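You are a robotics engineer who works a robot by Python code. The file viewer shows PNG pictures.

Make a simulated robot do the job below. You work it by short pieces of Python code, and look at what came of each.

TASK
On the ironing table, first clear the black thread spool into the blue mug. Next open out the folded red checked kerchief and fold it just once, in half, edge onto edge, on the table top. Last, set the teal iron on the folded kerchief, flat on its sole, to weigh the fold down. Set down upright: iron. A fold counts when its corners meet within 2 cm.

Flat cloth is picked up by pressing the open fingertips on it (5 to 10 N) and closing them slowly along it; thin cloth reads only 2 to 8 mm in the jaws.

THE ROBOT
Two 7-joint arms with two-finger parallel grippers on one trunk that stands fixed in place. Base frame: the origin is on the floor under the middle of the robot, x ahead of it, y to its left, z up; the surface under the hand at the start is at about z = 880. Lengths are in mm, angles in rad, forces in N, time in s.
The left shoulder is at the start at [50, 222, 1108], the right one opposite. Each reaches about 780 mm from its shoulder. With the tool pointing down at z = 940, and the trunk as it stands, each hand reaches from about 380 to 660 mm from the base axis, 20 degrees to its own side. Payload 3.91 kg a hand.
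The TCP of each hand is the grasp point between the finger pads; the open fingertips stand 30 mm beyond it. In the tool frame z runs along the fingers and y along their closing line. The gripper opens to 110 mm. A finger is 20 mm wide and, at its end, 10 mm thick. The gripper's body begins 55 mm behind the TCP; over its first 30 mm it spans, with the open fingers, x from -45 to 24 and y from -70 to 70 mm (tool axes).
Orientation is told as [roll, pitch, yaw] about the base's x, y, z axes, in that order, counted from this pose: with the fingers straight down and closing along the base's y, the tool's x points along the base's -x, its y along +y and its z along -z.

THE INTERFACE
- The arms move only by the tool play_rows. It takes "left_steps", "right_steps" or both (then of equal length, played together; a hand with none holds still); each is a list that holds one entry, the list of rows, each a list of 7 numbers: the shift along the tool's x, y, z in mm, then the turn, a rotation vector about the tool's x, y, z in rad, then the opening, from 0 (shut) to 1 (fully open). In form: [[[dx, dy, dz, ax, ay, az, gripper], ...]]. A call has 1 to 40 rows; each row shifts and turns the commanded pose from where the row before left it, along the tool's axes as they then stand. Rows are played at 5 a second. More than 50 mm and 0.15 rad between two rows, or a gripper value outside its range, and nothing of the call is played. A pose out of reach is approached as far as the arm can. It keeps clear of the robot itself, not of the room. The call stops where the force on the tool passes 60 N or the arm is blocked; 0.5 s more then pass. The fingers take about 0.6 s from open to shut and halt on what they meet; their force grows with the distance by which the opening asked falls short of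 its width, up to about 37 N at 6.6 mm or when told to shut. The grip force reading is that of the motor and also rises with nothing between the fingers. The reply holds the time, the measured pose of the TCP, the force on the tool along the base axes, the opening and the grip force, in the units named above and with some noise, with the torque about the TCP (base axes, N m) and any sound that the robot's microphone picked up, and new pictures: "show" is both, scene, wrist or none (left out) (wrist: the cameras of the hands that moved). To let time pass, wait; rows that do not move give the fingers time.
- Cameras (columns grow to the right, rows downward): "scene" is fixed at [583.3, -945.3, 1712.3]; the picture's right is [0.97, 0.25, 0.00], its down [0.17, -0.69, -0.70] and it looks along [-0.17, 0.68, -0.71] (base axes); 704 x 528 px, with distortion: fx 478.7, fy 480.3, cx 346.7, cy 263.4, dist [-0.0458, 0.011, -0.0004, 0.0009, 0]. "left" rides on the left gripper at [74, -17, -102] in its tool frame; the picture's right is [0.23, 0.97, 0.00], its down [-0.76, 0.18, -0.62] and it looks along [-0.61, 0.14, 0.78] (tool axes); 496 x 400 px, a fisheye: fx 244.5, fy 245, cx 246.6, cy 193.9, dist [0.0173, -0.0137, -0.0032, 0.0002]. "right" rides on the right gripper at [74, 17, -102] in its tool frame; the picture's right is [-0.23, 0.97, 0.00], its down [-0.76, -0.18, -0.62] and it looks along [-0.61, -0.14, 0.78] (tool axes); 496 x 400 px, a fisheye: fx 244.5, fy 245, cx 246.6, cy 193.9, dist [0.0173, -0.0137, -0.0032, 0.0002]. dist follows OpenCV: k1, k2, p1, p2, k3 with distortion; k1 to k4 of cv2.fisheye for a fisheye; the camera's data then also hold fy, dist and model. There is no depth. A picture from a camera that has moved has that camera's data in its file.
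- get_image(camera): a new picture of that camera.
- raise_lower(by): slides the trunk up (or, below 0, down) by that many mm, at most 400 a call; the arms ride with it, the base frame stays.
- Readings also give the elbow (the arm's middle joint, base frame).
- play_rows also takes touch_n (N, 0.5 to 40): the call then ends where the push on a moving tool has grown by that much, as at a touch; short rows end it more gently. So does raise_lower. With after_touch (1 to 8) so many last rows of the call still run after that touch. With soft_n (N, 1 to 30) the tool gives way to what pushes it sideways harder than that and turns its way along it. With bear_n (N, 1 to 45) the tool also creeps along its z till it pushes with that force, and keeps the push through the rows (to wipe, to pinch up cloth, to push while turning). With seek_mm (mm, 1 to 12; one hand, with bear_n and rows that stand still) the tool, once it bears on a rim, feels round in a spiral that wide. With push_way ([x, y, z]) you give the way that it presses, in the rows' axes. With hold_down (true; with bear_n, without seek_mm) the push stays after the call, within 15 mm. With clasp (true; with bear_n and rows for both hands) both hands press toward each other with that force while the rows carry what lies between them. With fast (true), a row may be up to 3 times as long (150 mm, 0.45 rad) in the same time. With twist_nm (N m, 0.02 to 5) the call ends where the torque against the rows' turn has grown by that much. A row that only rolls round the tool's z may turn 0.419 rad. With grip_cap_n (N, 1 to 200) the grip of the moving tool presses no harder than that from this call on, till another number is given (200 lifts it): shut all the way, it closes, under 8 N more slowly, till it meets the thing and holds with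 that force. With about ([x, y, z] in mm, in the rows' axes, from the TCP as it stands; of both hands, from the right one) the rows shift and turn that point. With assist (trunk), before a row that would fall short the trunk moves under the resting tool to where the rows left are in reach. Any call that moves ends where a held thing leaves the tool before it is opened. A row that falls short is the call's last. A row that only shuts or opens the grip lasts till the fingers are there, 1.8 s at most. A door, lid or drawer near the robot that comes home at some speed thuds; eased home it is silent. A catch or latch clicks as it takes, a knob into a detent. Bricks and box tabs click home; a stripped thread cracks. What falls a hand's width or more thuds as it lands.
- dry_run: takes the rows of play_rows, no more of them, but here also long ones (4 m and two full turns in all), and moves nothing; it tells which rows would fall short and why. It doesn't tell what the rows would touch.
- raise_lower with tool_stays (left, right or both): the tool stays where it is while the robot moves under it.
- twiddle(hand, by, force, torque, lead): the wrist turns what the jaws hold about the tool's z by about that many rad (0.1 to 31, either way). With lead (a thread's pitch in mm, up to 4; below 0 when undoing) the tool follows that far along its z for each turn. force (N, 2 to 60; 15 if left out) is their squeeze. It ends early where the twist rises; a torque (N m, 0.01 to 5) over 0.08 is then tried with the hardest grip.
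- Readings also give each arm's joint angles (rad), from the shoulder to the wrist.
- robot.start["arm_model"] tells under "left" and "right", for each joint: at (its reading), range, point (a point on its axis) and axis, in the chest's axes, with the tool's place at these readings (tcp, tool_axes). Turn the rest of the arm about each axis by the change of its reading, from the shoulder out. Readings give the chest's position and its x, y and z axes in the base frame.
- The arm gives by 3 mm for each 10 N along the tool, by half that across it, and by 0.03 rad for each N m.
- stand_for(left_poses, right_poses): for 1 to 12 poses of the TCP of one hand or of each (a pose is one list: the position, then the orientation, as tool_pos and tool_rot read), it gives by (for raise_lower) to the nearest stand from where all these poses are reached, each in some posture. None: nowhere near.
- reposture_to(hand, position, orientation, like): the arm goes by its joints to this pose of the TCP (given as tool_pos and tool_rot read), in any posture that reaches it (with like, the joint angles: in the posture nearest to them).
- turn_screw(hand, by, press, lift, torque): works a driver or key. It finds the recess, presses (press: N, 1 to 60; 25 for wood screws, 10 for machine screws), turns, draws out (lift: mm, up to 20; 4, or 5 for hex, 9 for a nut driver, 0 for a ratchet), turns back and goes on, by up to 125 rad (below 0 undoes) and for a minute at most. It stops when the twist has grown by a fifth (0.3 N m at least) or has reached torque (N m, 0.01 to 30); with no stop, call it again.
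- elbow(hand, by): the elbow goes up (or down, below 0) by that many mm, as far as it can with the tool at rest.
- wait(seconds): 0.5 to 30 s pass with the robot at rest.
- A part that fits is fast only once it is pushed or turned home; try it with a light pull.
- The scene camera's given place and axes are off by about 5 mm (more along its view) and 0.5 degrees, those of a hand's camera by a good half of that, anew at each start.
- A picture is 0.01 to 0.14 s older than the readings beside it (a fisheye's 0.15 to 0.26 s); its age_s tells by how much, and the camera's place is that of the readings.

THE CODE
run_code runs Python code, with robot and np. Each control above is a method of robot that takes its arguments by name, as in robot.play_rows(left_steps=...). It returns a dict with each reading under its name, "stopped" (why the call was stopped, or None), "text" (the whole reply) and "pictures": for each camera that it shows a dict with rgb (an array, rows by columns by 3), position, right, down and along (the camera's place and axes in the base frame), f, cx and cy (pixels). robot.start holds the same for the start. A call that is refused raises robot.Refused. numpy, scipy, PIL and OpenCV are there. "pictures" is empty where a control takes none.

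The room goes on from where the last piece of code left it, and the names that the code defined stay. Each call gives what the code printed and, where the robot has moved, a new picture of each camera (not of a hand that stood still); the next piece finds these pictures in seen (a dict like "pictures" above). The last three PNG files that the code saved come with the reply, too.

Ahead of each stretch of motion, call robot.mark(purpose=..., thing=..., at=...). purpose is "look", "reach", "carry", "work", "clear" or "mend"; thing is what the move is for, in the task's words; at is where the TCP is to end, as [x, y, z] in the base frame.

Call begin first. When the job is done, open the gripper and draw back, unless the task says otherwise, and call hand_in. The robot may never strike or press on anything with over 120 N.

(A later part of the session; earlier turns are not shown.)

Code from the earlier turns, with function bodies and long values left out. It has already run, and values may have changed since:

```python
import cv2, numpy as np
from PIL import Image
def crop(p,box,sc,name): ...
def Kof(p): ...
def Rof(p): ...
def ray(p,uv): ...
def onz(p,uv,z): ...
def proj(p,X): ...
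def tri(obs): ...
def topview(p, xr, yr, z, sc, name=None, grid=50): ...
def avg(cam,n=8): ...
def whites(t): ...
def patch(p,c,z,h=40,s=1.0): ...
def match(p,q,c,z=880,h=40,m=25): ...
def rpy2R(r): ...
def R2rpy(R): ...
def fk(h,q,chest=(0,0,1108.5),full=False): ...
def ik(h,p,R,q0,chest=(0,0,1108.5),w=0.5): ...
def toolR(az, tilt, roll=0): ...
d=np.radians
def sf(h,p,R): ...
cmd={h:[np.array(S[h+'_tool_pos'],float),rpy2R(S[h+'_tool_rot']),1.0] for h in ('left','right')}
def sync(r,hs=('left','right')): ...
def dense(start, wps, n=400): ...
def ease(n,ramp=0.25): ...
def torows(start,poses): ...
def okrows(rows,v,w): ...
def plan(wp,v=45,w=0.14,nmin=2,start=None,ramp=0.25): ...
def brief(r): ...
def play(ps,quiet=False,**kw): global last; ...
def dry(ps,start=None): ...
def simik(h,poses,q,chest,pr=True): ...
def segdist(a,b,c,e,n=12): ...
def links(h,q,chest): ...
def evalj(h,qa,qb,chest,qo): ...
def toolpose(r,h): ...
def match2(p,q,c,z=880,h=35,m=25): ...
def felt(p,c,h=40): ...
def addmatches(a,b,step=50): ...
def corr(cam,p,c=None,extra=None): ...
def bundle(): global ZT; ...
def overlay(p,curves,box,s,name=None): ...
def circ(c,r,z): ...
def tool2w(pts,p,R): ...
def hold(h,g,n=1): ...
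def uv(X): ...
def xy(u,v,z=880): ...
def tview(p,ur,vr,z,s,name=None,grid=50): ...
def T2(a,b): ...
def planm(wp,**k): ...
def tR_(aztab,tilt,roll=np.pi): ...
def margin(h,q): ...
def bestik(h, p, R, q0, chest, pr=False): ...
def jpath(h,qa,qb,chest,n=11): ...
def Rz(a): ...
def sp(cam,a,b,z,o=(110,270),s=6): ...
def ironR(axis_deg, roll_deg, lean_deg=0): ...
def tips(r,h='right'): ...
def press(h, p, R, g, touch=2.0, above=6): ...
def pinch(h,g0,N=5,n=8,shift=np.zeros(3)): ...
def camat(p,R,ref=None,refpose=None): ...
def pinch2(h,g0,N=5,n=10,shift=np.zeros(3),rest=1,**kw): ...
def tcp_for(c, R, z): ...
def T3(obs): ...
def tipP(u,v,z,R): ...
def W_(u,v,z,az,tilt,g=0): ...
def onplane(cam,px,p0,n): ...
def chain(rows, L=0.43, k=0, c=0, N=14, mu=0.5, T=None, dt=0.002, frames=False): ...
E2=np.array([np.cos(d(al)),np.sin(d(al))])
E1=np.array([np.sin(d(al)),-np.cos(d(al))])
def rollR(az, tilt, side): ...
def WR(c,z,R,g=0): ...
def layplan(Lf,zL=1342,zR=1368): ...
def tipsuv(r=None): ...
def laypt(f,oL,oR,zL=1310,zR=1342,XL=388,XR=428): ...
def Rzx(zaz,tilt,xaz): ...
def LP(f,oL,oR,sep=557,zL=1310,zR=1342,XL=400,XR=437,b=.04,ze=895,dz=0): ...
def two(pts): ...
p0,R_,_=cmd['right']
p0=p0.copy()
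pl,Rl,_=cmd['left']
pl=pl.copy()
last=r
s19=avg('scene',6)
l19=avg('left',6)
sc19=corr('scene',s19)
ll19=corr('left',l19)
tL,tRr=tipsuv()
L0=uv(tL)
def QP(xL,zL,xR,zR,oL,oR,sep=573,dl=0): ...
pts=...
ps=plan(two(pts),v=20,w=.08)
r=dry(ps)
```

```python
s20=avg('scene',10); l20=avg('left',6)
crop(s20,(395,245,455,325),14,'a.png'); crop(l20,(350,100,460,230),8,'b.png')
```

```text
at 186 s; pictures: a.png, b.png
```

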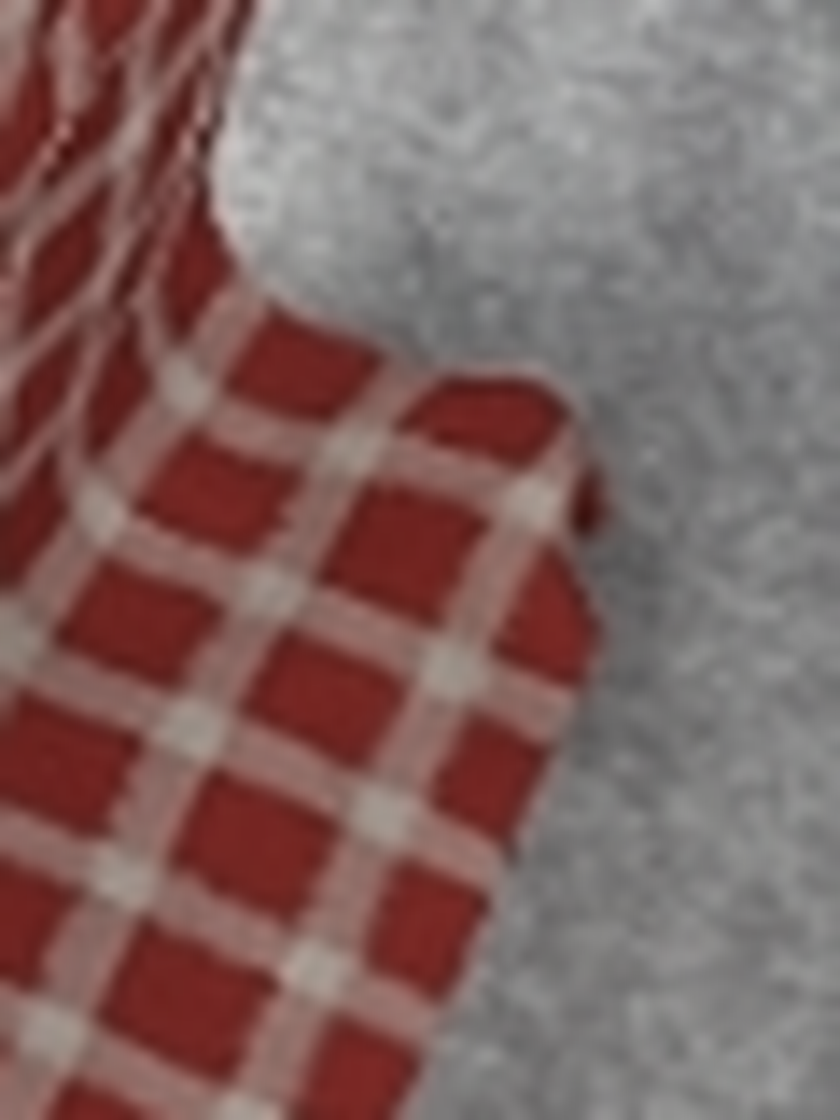

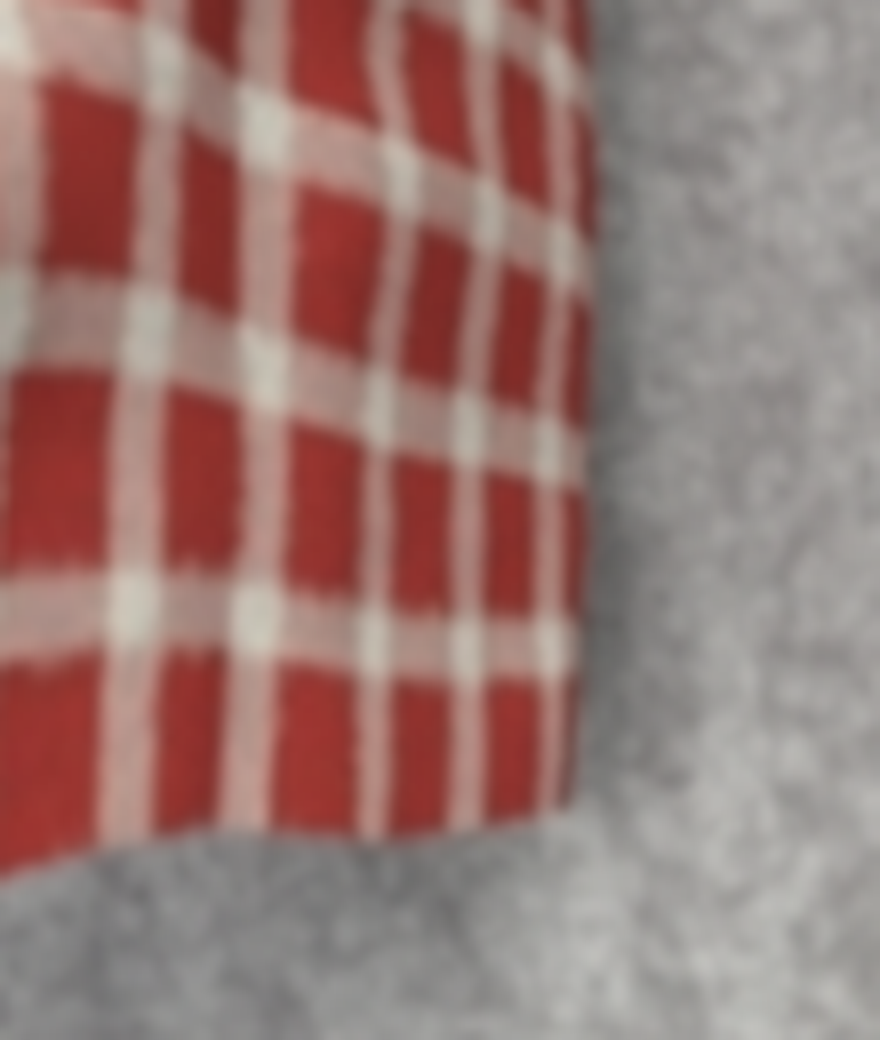

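```python
sync(last)
a0=QP(70,1270,84,1280,(0,73,-89),(9,67,99))
al=31.; E2=np.array([np.cos(d(al)),np.sin(d(al))]); E1=np.array([np.sin(d(al)),-np.cos(d(al))])
for L0 in (np.array([651.,295]),np.array([646.,300]),np.array([641.,302])):
    a1=QP(35,1314,35,1348,(2,82,-87),(2,75,95)); a2=QP(0,1306,0,1342,(1,86,-88),(-1,80,92))
    ps=plan(two([a0,a1,a2]),v=22,w=.08,ramp=.4); r=dry(ps)
    if 'every row' in r['text']: break
if 'every row' in r['text']:
    robot.mark(purpose='mend',thing='red checked kerchief',at=list(map(float,a2[1][0])))
    play(ps); r=robot.wait(seconds=.8); last=r; print(r.get('left_mean force'),r.get('right_mean force')); tL,tRr=tipsuv()
    l19=avg('left',6); ll19=corr('left',l19); crop(l19,(380,130,496,290),7,'a.png')
```

```text
20 rows: every row is in reach
t=190.3 stopped=None
 left pos [648.8, -234.1, 1306.9] rot [-1.489, 0.005, 0.801] F [-0.1, -1.3, -0.6] w 2.9 gf 37.1 elbow [315.1, 105.4, 1280.3] q [ 1.85 -0.34 -1.69  0.52 -1.7   0.23 -1.13]
 right pos [510.7, -787.7, 1347.4] rot [1.388, -0.009, -2.369] F [0.8, 0.8, -0.2] w 1.8 gf 36.7 elbow [201.8, -478.6, 1233.9] q [ 1.65  1.07 -0.57  0.62 -2.64  0.76 -1.49] chest [-0.5, -1.0, 1208.5]
[-0.22, -0.85, -0.23] [0.16, 0.8, -0.44]
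tips [(array([653.8, 294. ]), np.float64(1304.8)), (array([ 947.1, -193.8]), np.float64(1340.9))] sep 570.3
at 192 s; pictures: scene, right, left, a.png
```

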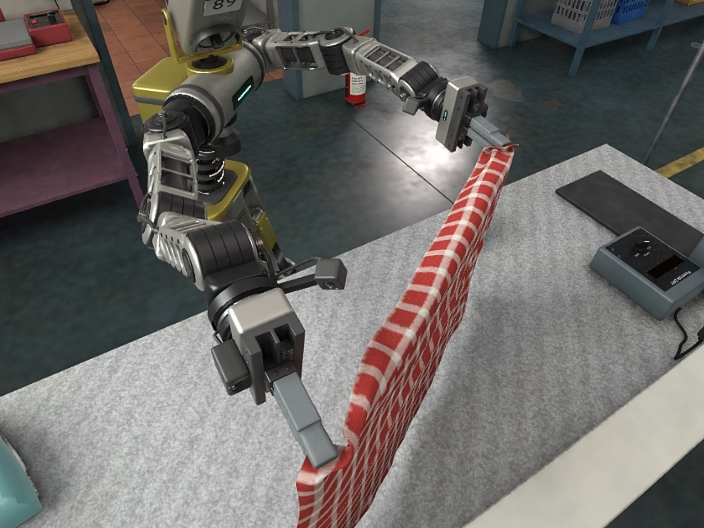

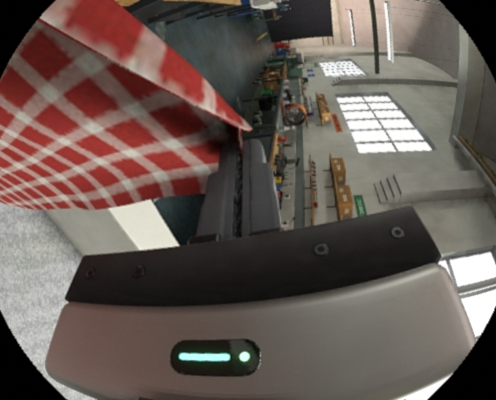

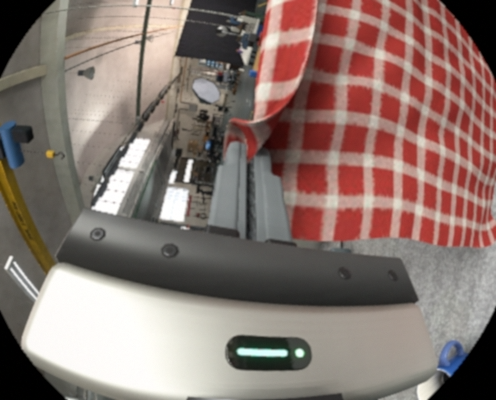

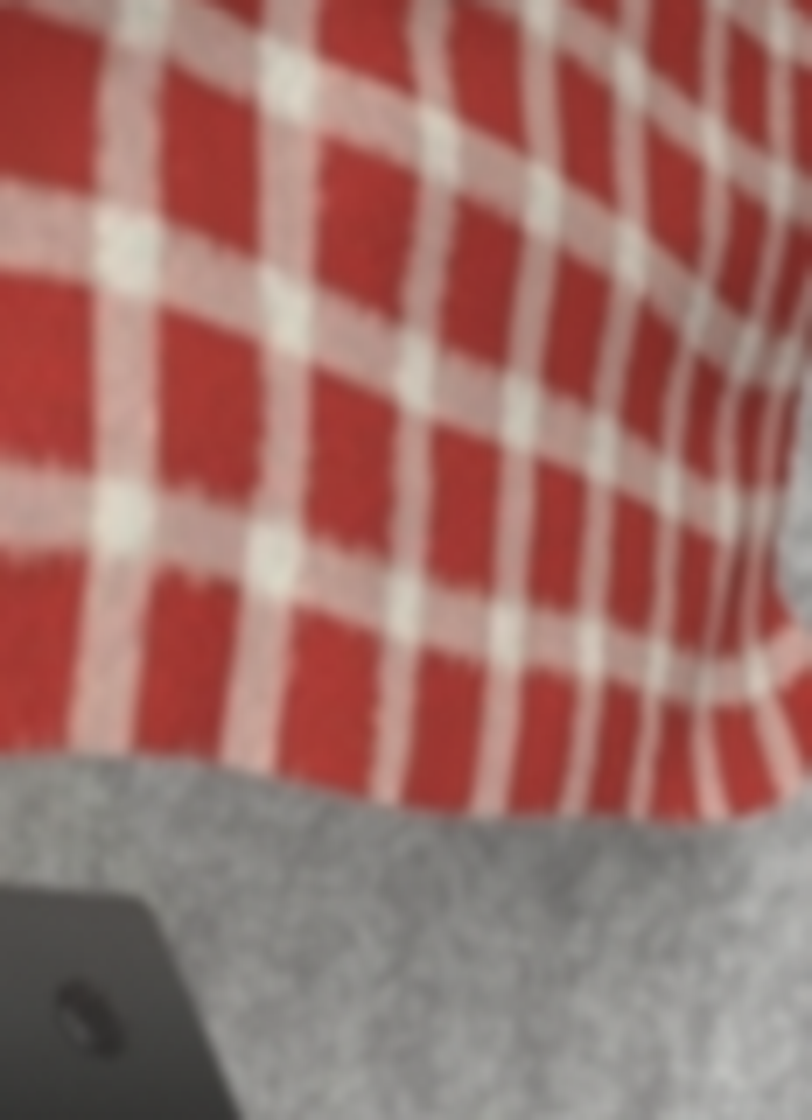

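```python
print(tipsuv())
```

```text
tips [(array([653.8, 294. ]), np.float64(1304.8)), (array([ 947.1, -193.8]), np.float64(1340.9))] sep 570.3
[array([ 669.962726  , -255.01690013, 1304.84886524]), array([ 531.95773333, -807.17679804, 1340.93539263])]
at 192 s; pictures: none, as the robot has not moved
```

```python
ps_=corr('scene',avg('scene',8))
crop(ps_,(0,0,704,528),2,'s.png')
pl=corr('left',avg('left',4)); pr=corr('right',avg('right',4))
Image.fromarray(np.hstack([pl['rgb'],pr['rgb']])).resize((1488,600),Image.LANCZOS).save('w.png')
tview(ps_,(330,1020),(-700,620),880.3,1.0,'t.png')
print(last['text'])
```

```text
time: 191.2
left_tool_pos: [648.5, -234.2, 1307.3]
left_tool_rot: [-1.489, 0.004, 0.801]
left_wrist_force: [0.3, -0.3, -0.9]
left_mean force: [-0.22, -0.85, -0.23]
left_ft_torque: [0.05, 0.03, -0.01]
left_width: 2.9
left_grip_force: 36.5
left_joint angles: [1.85, -0.342, -1.689, 0.52, -1.698, 0.227, -1.127]
left_elbow: [313.7, 102.6, 1282.8]
right_tool_pos: [511.5, -785.9, 1346.3]
right_tool_rot: [1.391, -0.01, -2.374]
right_wrist_force: [0.8, 1.0, -1.6]
right_mean force: [0.16, 0.8, -0.44]
right_ft_torque: [0.03, 0.04, -0.02]
right_width: 1.8
right_grip_force: 37.0
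right_joint angles: [1.648, 1.066, -0.576, 0.63, -2.649, 0.761, -1.475]
right_elbow: [202.2, -479.0, 1235.3]
trunk travel left (down, up): [-451.0, 32.0]
chest position: [-0.5, -0.9, 1208.5]
chest axes: [[1.0, 0.0, -0.0001], [0.0, 1.0, 0.0], [0.0001, 0.0, 1.0]]
at 192 s; pictures: s.png, w.png, t.png
```

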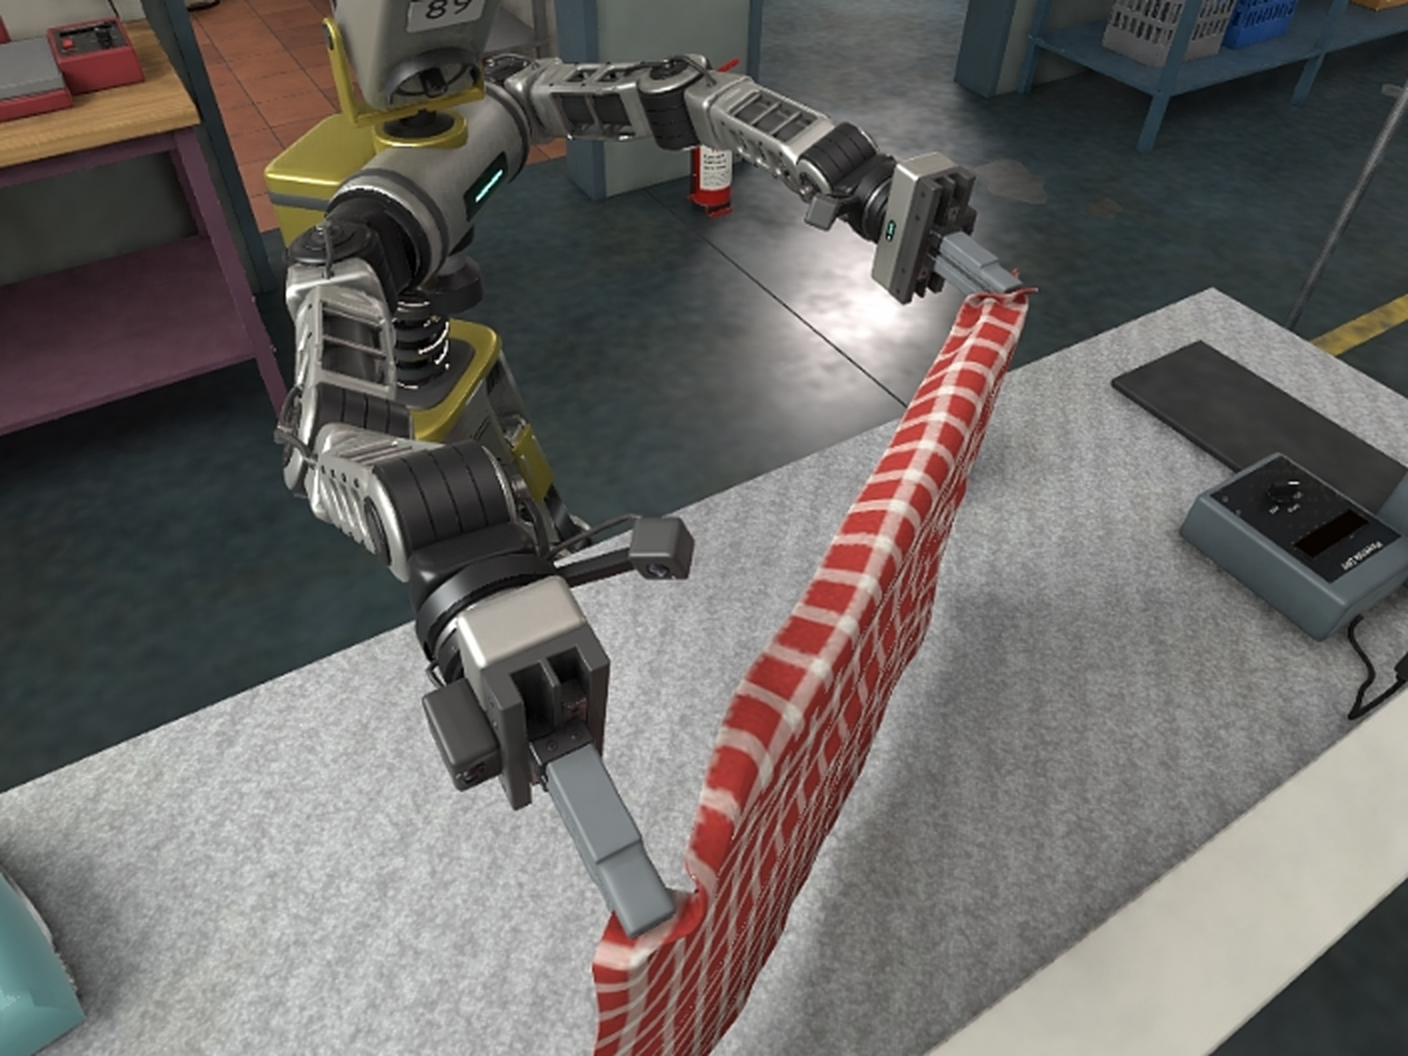

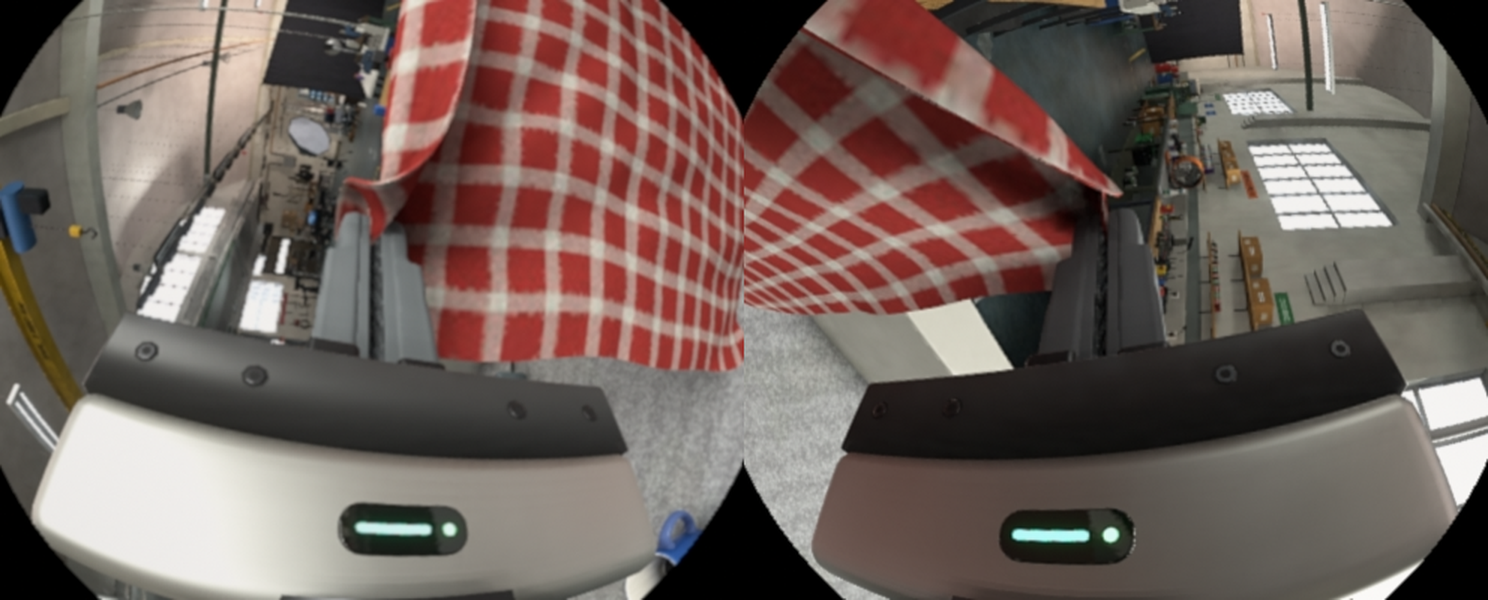

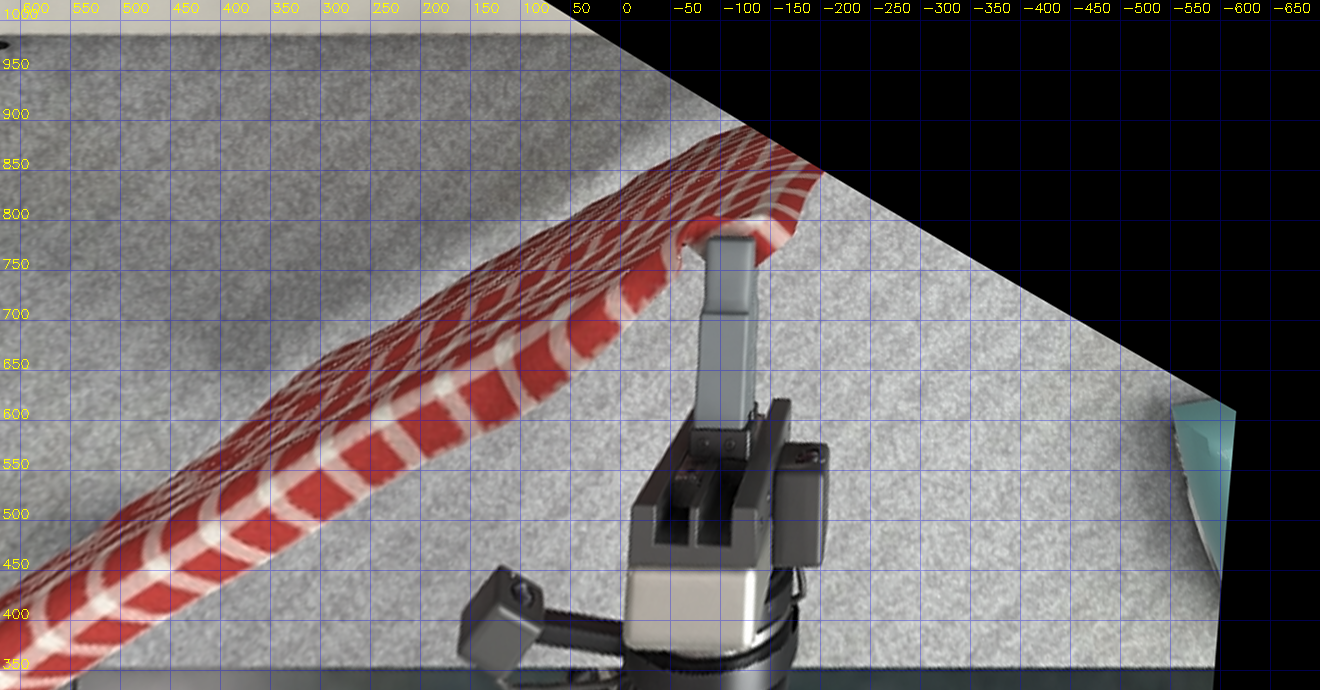

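```python
sync(last)
print(cmd['left'][2],cmd['right'][2])
A=[QP(0,1300,15,1305,(1,86,-88),(0,78,93)),
   QP(14,1280,38,1275,(1,82,-88),(3,75,95)),
   QP(45,1240,72,1238,(0,71,-89),(10,66,100)),
   QP(105,1175,135,1178,(-3,61,-90),(14,59,105))]
psA=plan(two(A),v=14,w=0.06)
print(len(psA['left']))
r=dry(psA)
for a in A:
    print([np.round(uv(w[0]+30*w[1][:,2]),1) for w in a])
```

```text
0.0 0.0
21
21 rows: every row is in reach
[array([651., 295.]), array([ 933.1, -203.7])]
[array([639. , 287.8]), array([ 913.3, -215.3])]
[array([612.4, 271.8]), array([ 884.1, -232.7])]
[array([561. , 240.9]), array([ 830., -265.])]
at 192 s; pictures: scene
```

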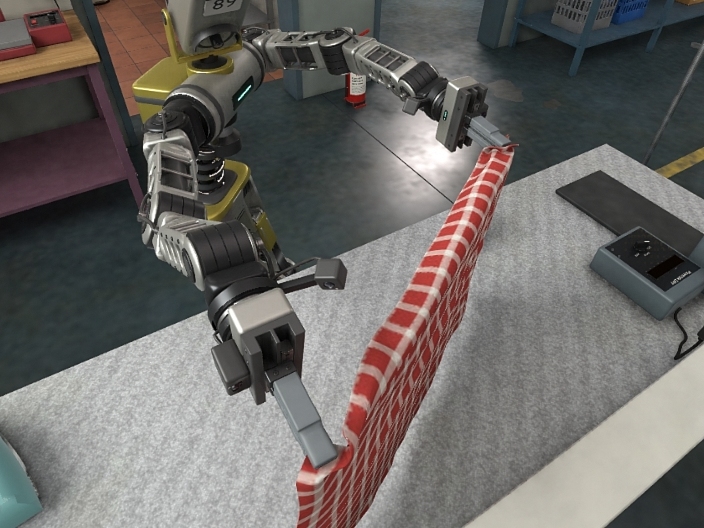

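```python
robot.mark(purpose='work',thing='red checked kerchief: lay it out open',at=[float(x) for x in A[-1][1][0]])
r=play(psA)
tipsuv()
ps_=corr('scene',avg('scene',8))
crop(ps_,(0,0,704,528),2,'s.png')
pl=corr('left',avg('left',4)); pr=corr('right',avg('right',4))
Image.fromarray(np.hstack([pl['rgb'],pr['rgb']])).resize((1488,600),Image.LANCZOS).save('w.png')
tview(ps_,(450,1000),(-300,500),880.3,1.6,'t.png');
```

```text
t=196.2 stopped=None
 left pos [550.8, -207.4, 1189.1] rot [-1.068, 0.018, 0.749] F [-1.0, -1.1, 0.6] w 2.9 gf 36.8 elbow [329.5, 180.0, 1307.3] q [ 1.94 -0.08 -1.83  1.24 -1.88  0.53 -0.67]
 right pos [375.7, -761.3, 1193.9] rot [1.036, -0.005, -2.111] F [0.1, 0.8, 0.4] w 1.8 gf 36.8 elbow [2.1, -509.2, 1258.7] q [ 0.96  1.86 -0.92  1.25 -1.44  0.64 -1.57] chest [0.5, -0.6, 1210.0]
tips [(array([562.2, 242.1]), np.float64(1174.6)), (array([ 829.3, -265.8]), np.float64(1178.6))] sep 573.8
at 197 s; pictures: scene, right, left, s.png, w.png, t.png
```

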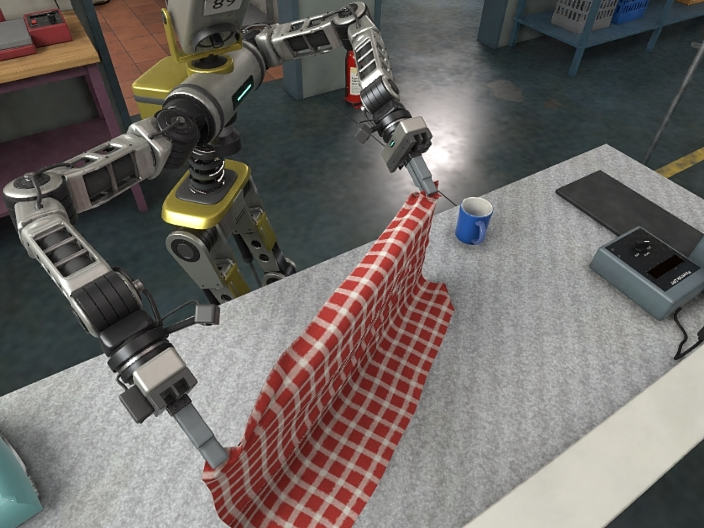

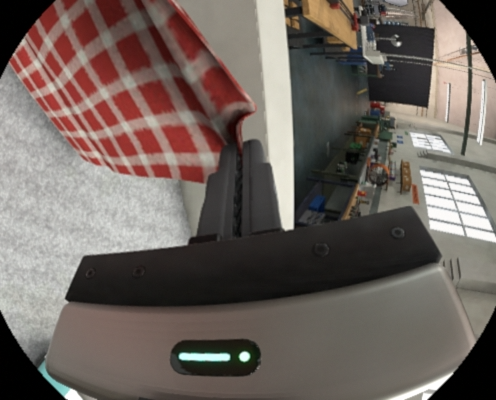

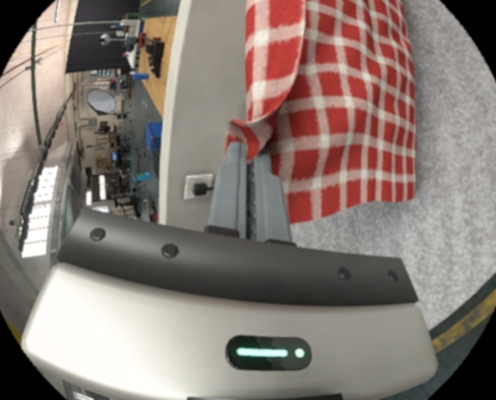

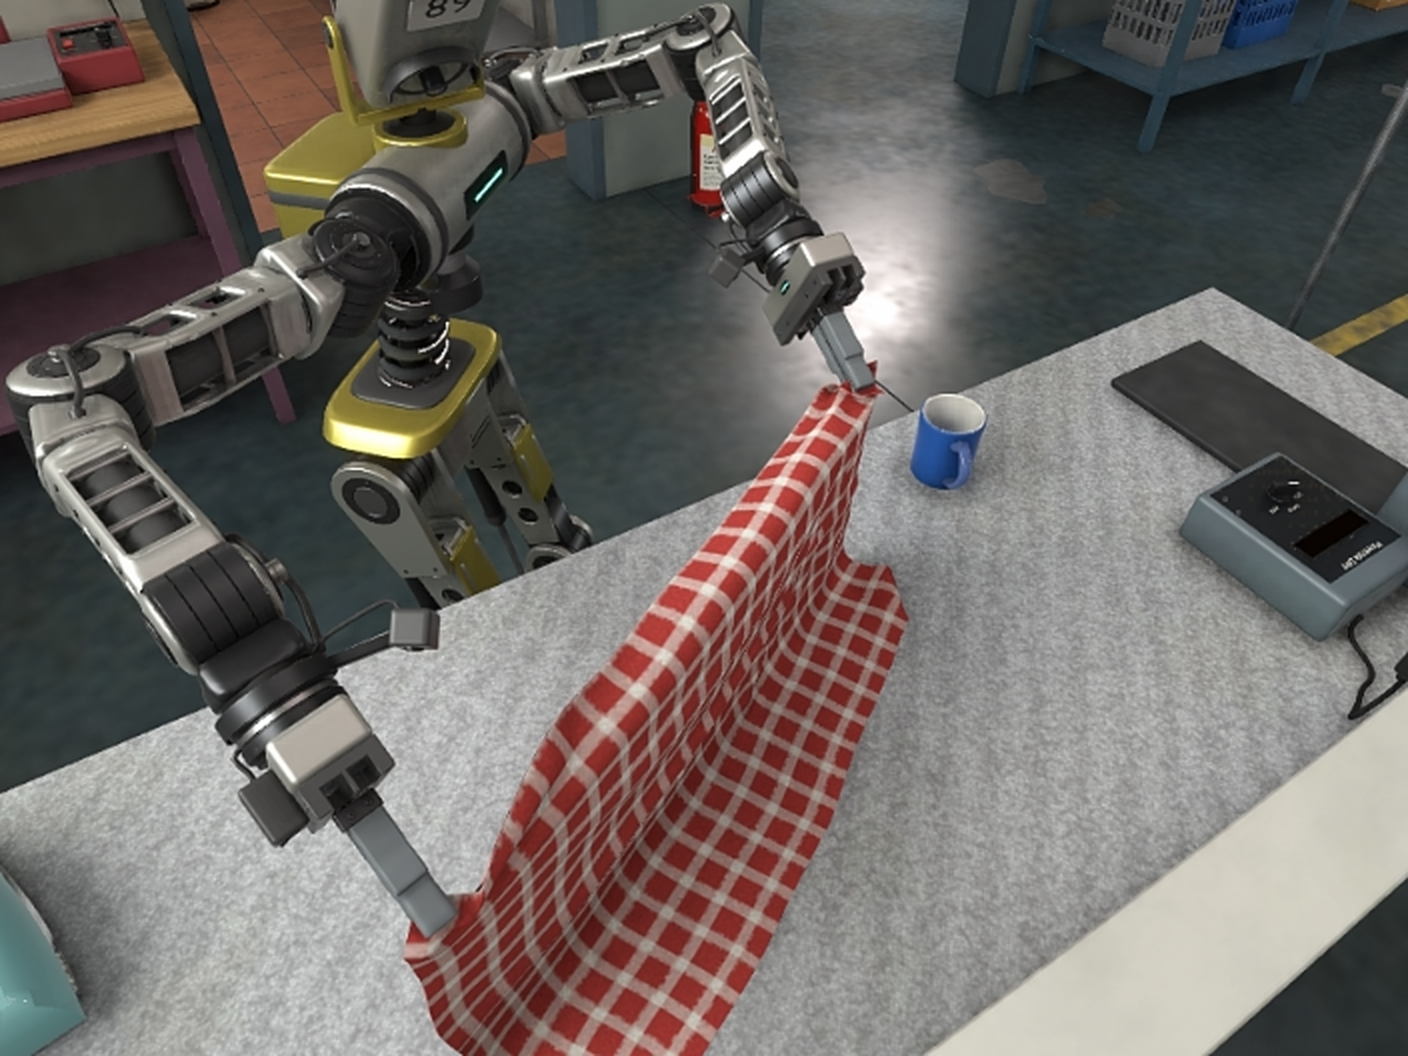

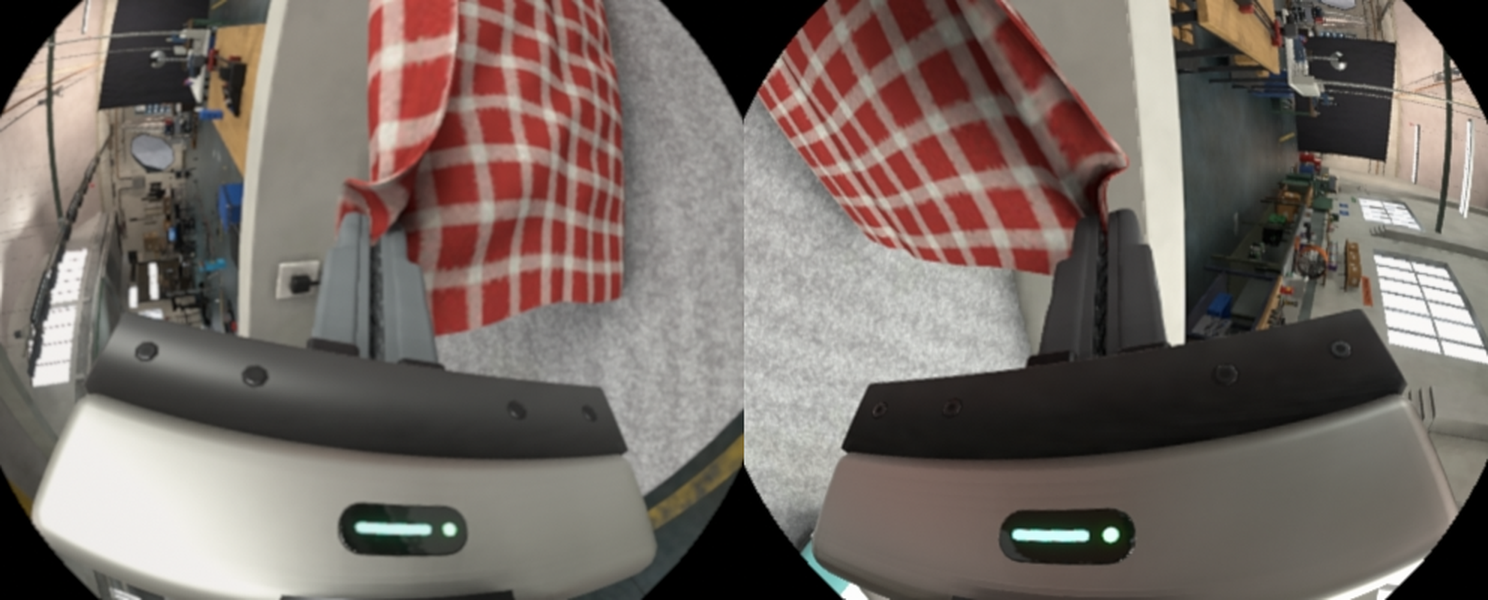

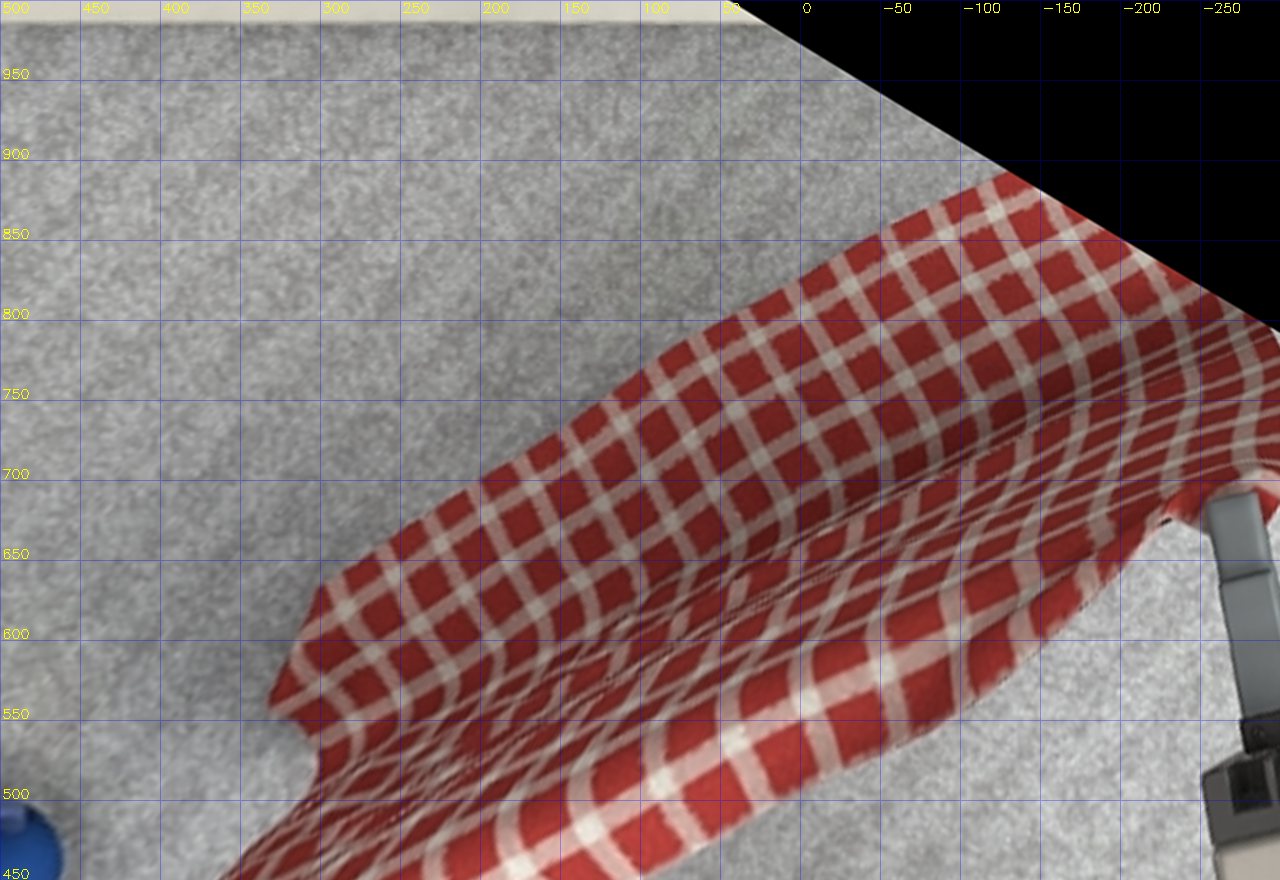

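```python
ps_=corr('scene',avg('scene',24))
crop(ps_,(405,260,485,335),12,'s.png')
tview(ps_,(480,720),(180,420),880.3,4,'t.png',grid=20);
```

```text
at 197 s; pictures: s.png, t.png
```

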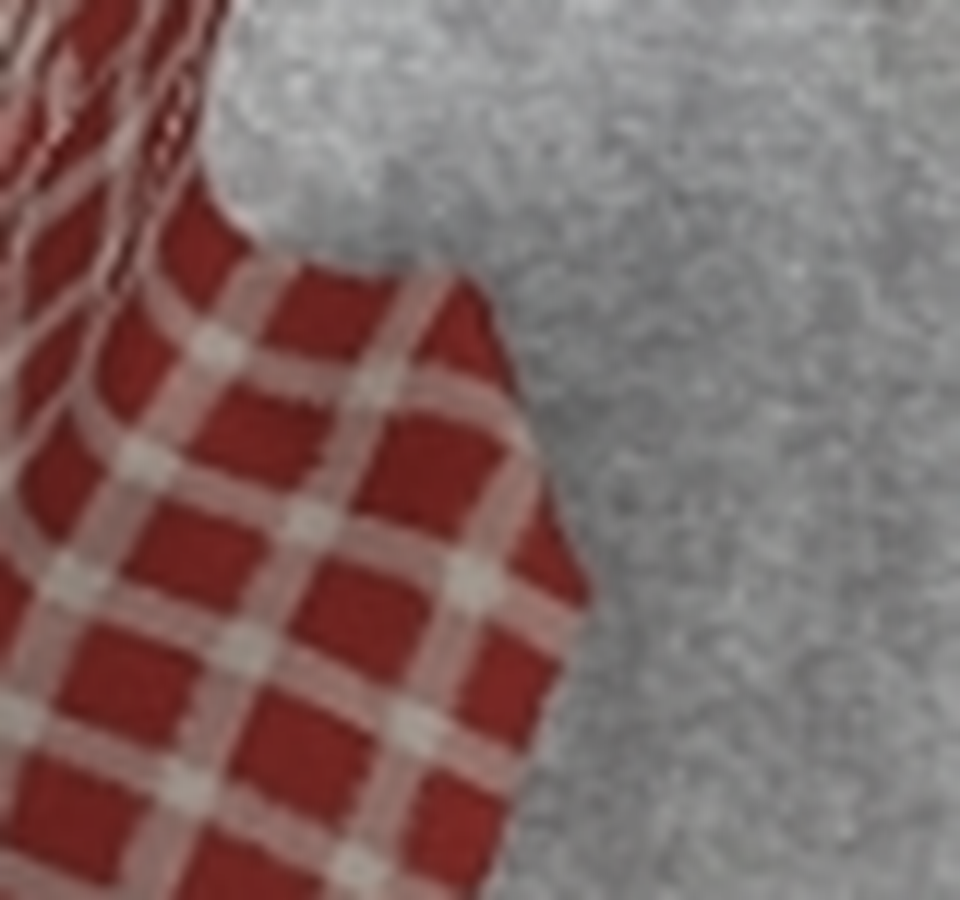

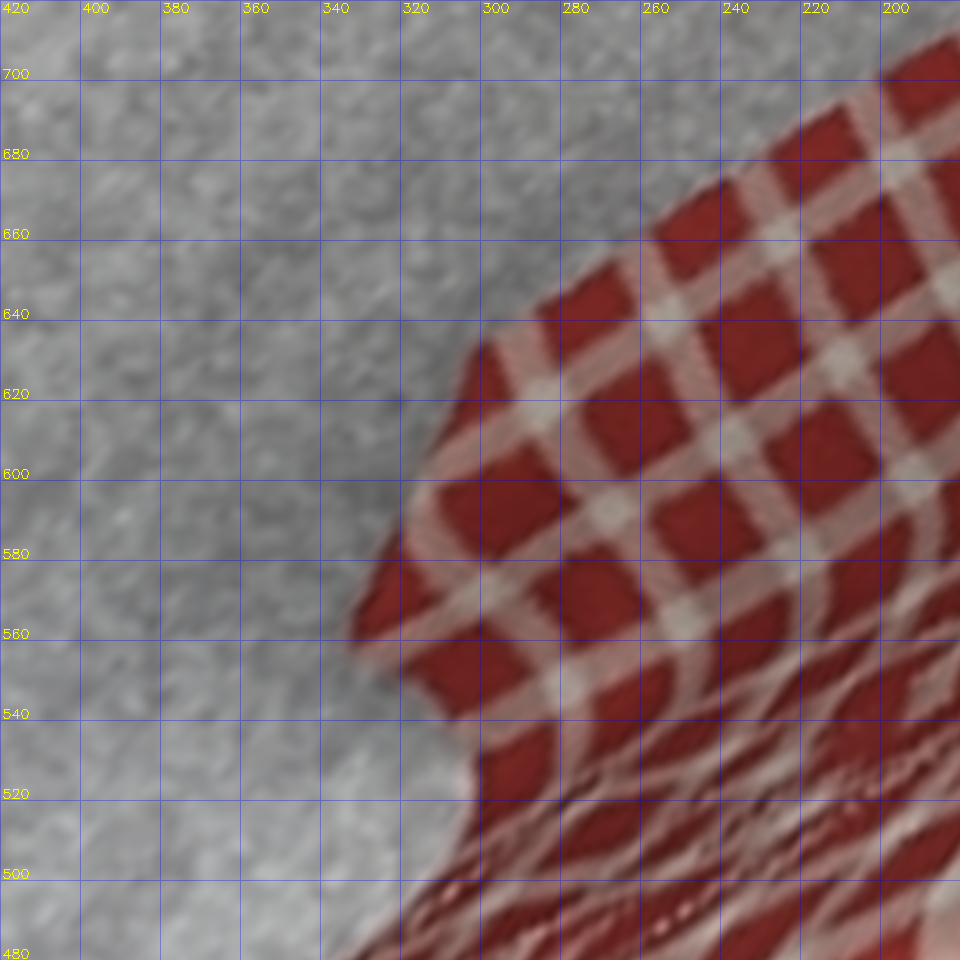

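```python
sync(last)
B=[QP(150,1168,176,1174,(-6,55,-91),(17,54,109),dl=12),
   QP(200,1160,222,1170,(-10,48,-92),(20,48,114),dl=45)]
psB=plan(two(B),v=14,w=0.06)
r=dry(psB)
if 'every row' in r['text']:
    robot.mark(purpose='work',thing='red checked kerchief: drag it to roll out the tucked corner',at=[float(x) for x in B[-1][1][0]])
    r=play(psB)
    tipsuv()
    ps_=corr('scene',avg('scene',16))
    crop(ps_,(385,250,485,345),10,'s.png')
    tview(ps_,(450,1000),(-300,500),880.3,1.6,'t.png');
```

```text
10 rows: every row is in reach
t=199.2 stopped=None
 left pos [449.5, -229.4, 1179.6] rot [-0.835, 0.071, 0.665] F [-0.5, -1.2, -0.6] w 2.9 gf 36.8 elbow [314.1, 167.2, 1335.0] q [ 2.03 -0.11 -1.74  1.4  -1.61  0.74 -0.74]
 right pos [283.8, -789.1, 1190.6] rot [0.837, -0.036, -1.972] F [0.1, 0.8, -0.1] w 1.8 gf 37.1 elbow [-17.3, -508.5, 1263.0] q [ 1.06  1.92 -0.95  1.02 -1.15  1.01 -2.09] chest [1.3, -0.2, 1208.5]
tips [(array([501.8, 152. ]), np.float64(1159.5)), (array([ 779.9, -349. ]), np.float64(1170.5))] sep 573.0
at 200 s; pictures: scene, right, left, s.png, t.png
```

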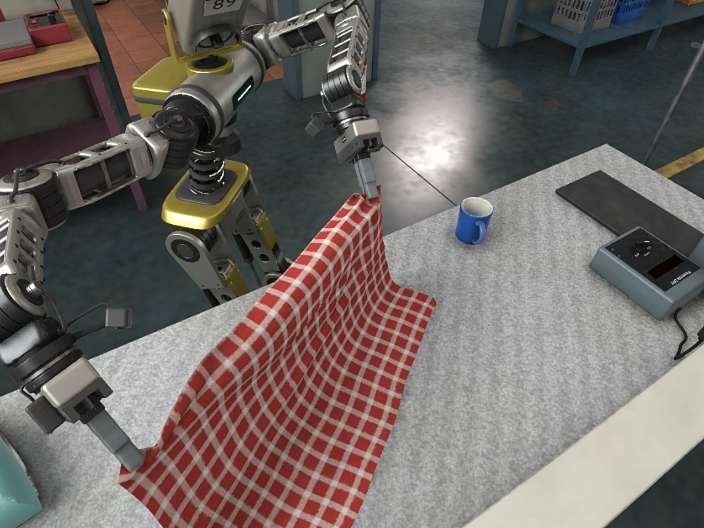

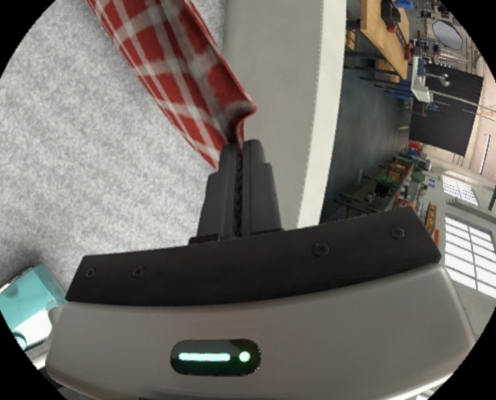

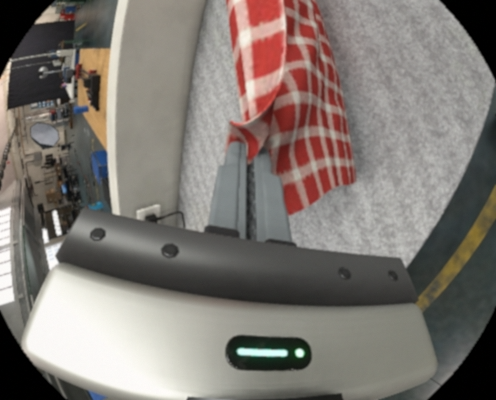

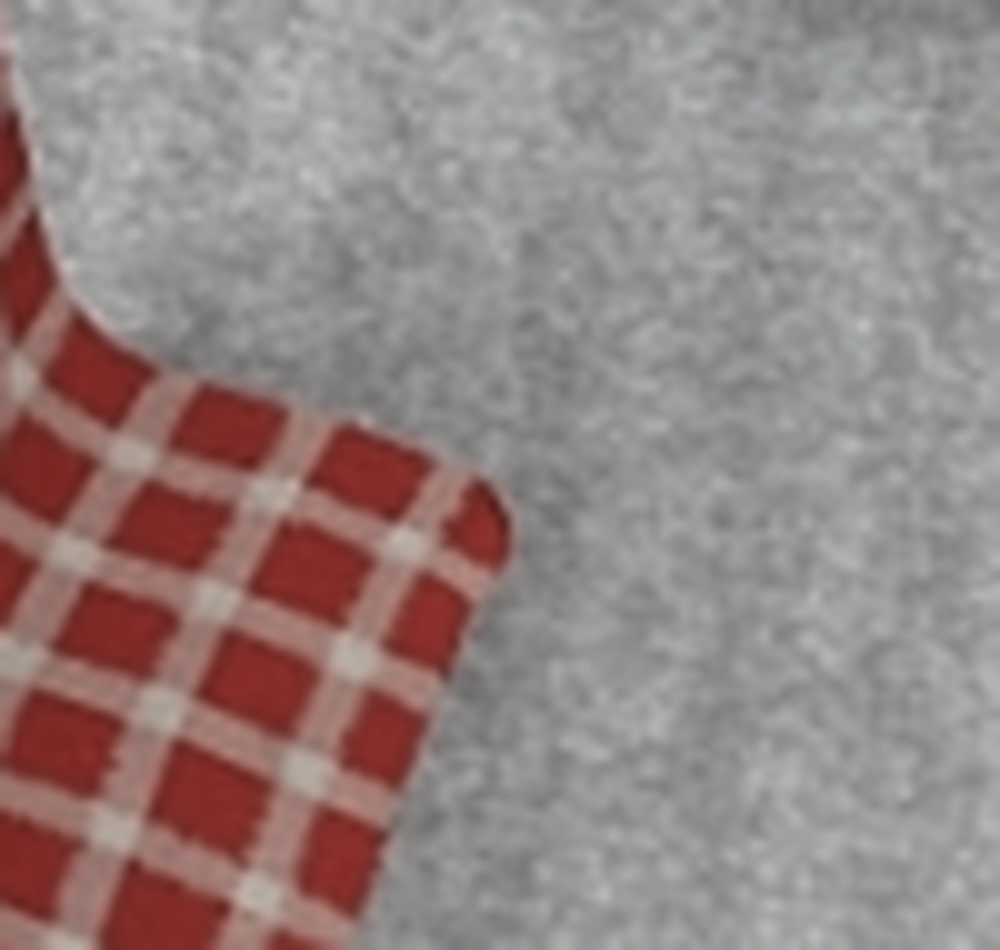

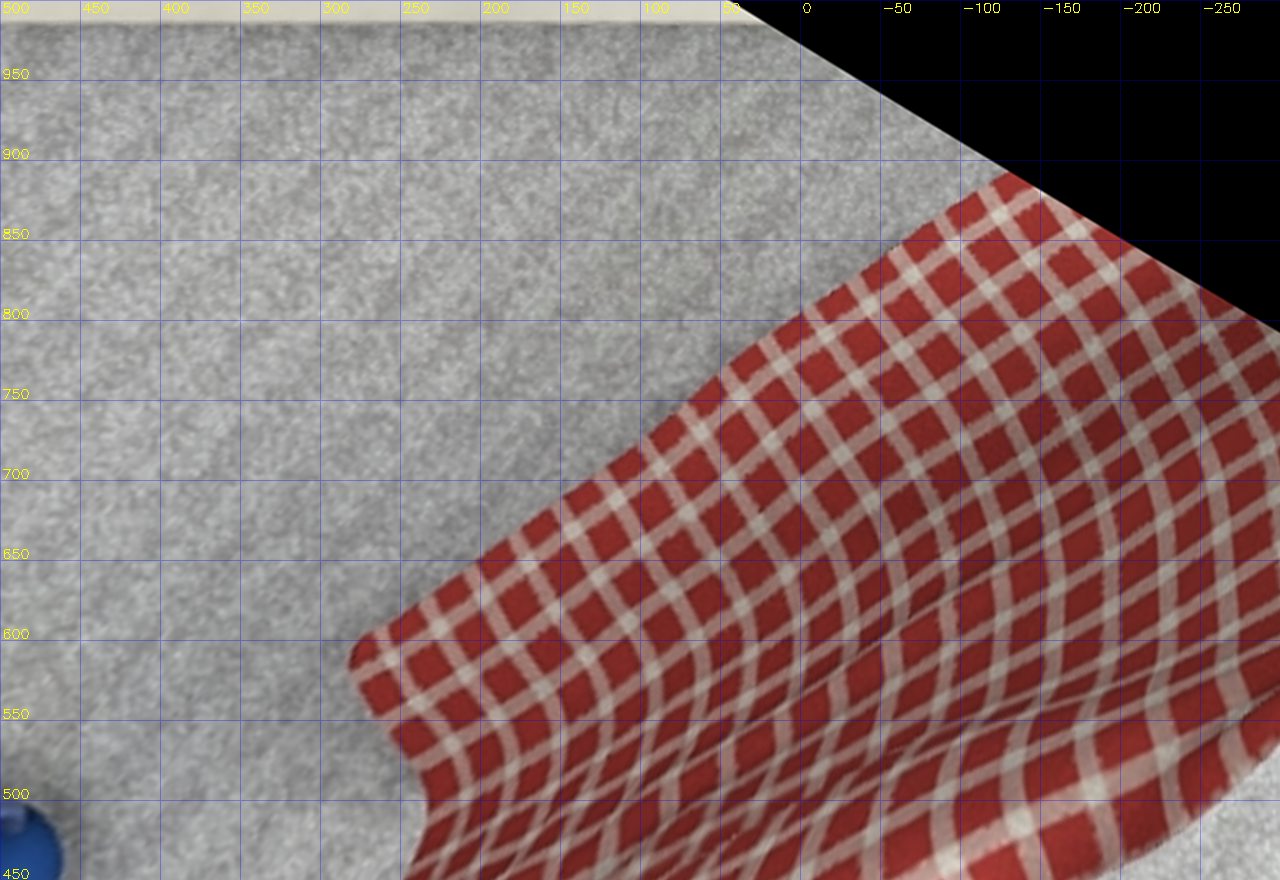

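```python
pr=corr('right',avg('right',6))
a=tview(pr,(300,1020),(-750,-150),880.3,1.2); b=tview(ps_,(300,1020),(-750,-150),880.3,1.2)
Image.fromarray(np.hstack([a,b])).save('t.png')
sync(last)
C=[QP(345,1075,372,1080,(-28,34,-95),(22,36,122),dl=44),
   QP(428,980,460,982,(-48,26,-98),(10,24,128),dl=43),
   QP(462,927,497,928,(-56,24,-100),(-5,20,130),dl=42),
   QP(474,908,510,910,(-60,24,-100),(-12,20,130),dl=42)]
psC=plan(two(C),v=24,w=0.08)
print(len(psC['left']))
r=dry(psC)
for a in C:
    print([np.round(uv(w[0]+30*w[1][:,2]),1) for w in a])
p,R,_=C[-1][1]
for x in (-45,24):
    for y in (-70,70):
        X=p+R@np.array([x,y,-55]); print(np.round(uv(X)),round(X[2]))
```

```text
21
21 rows: every row is in reach
[array([377.9,  79.6]), array([ 649.6, -424.9])]
[array([306.3,  37.7]), array([ 573.5, -469.2])]
[array([276.6,  21.1]), array([ 541.2, -487.2])]
[array([266.3,  14.9]), array([ 530. , -493.9])]
[ 475. -567.] 986
[ 580. -479.] 1017
[ 435. -513.] 968
[ 540. -425.] 999
at 200 s; pictures: scene, t.png
```

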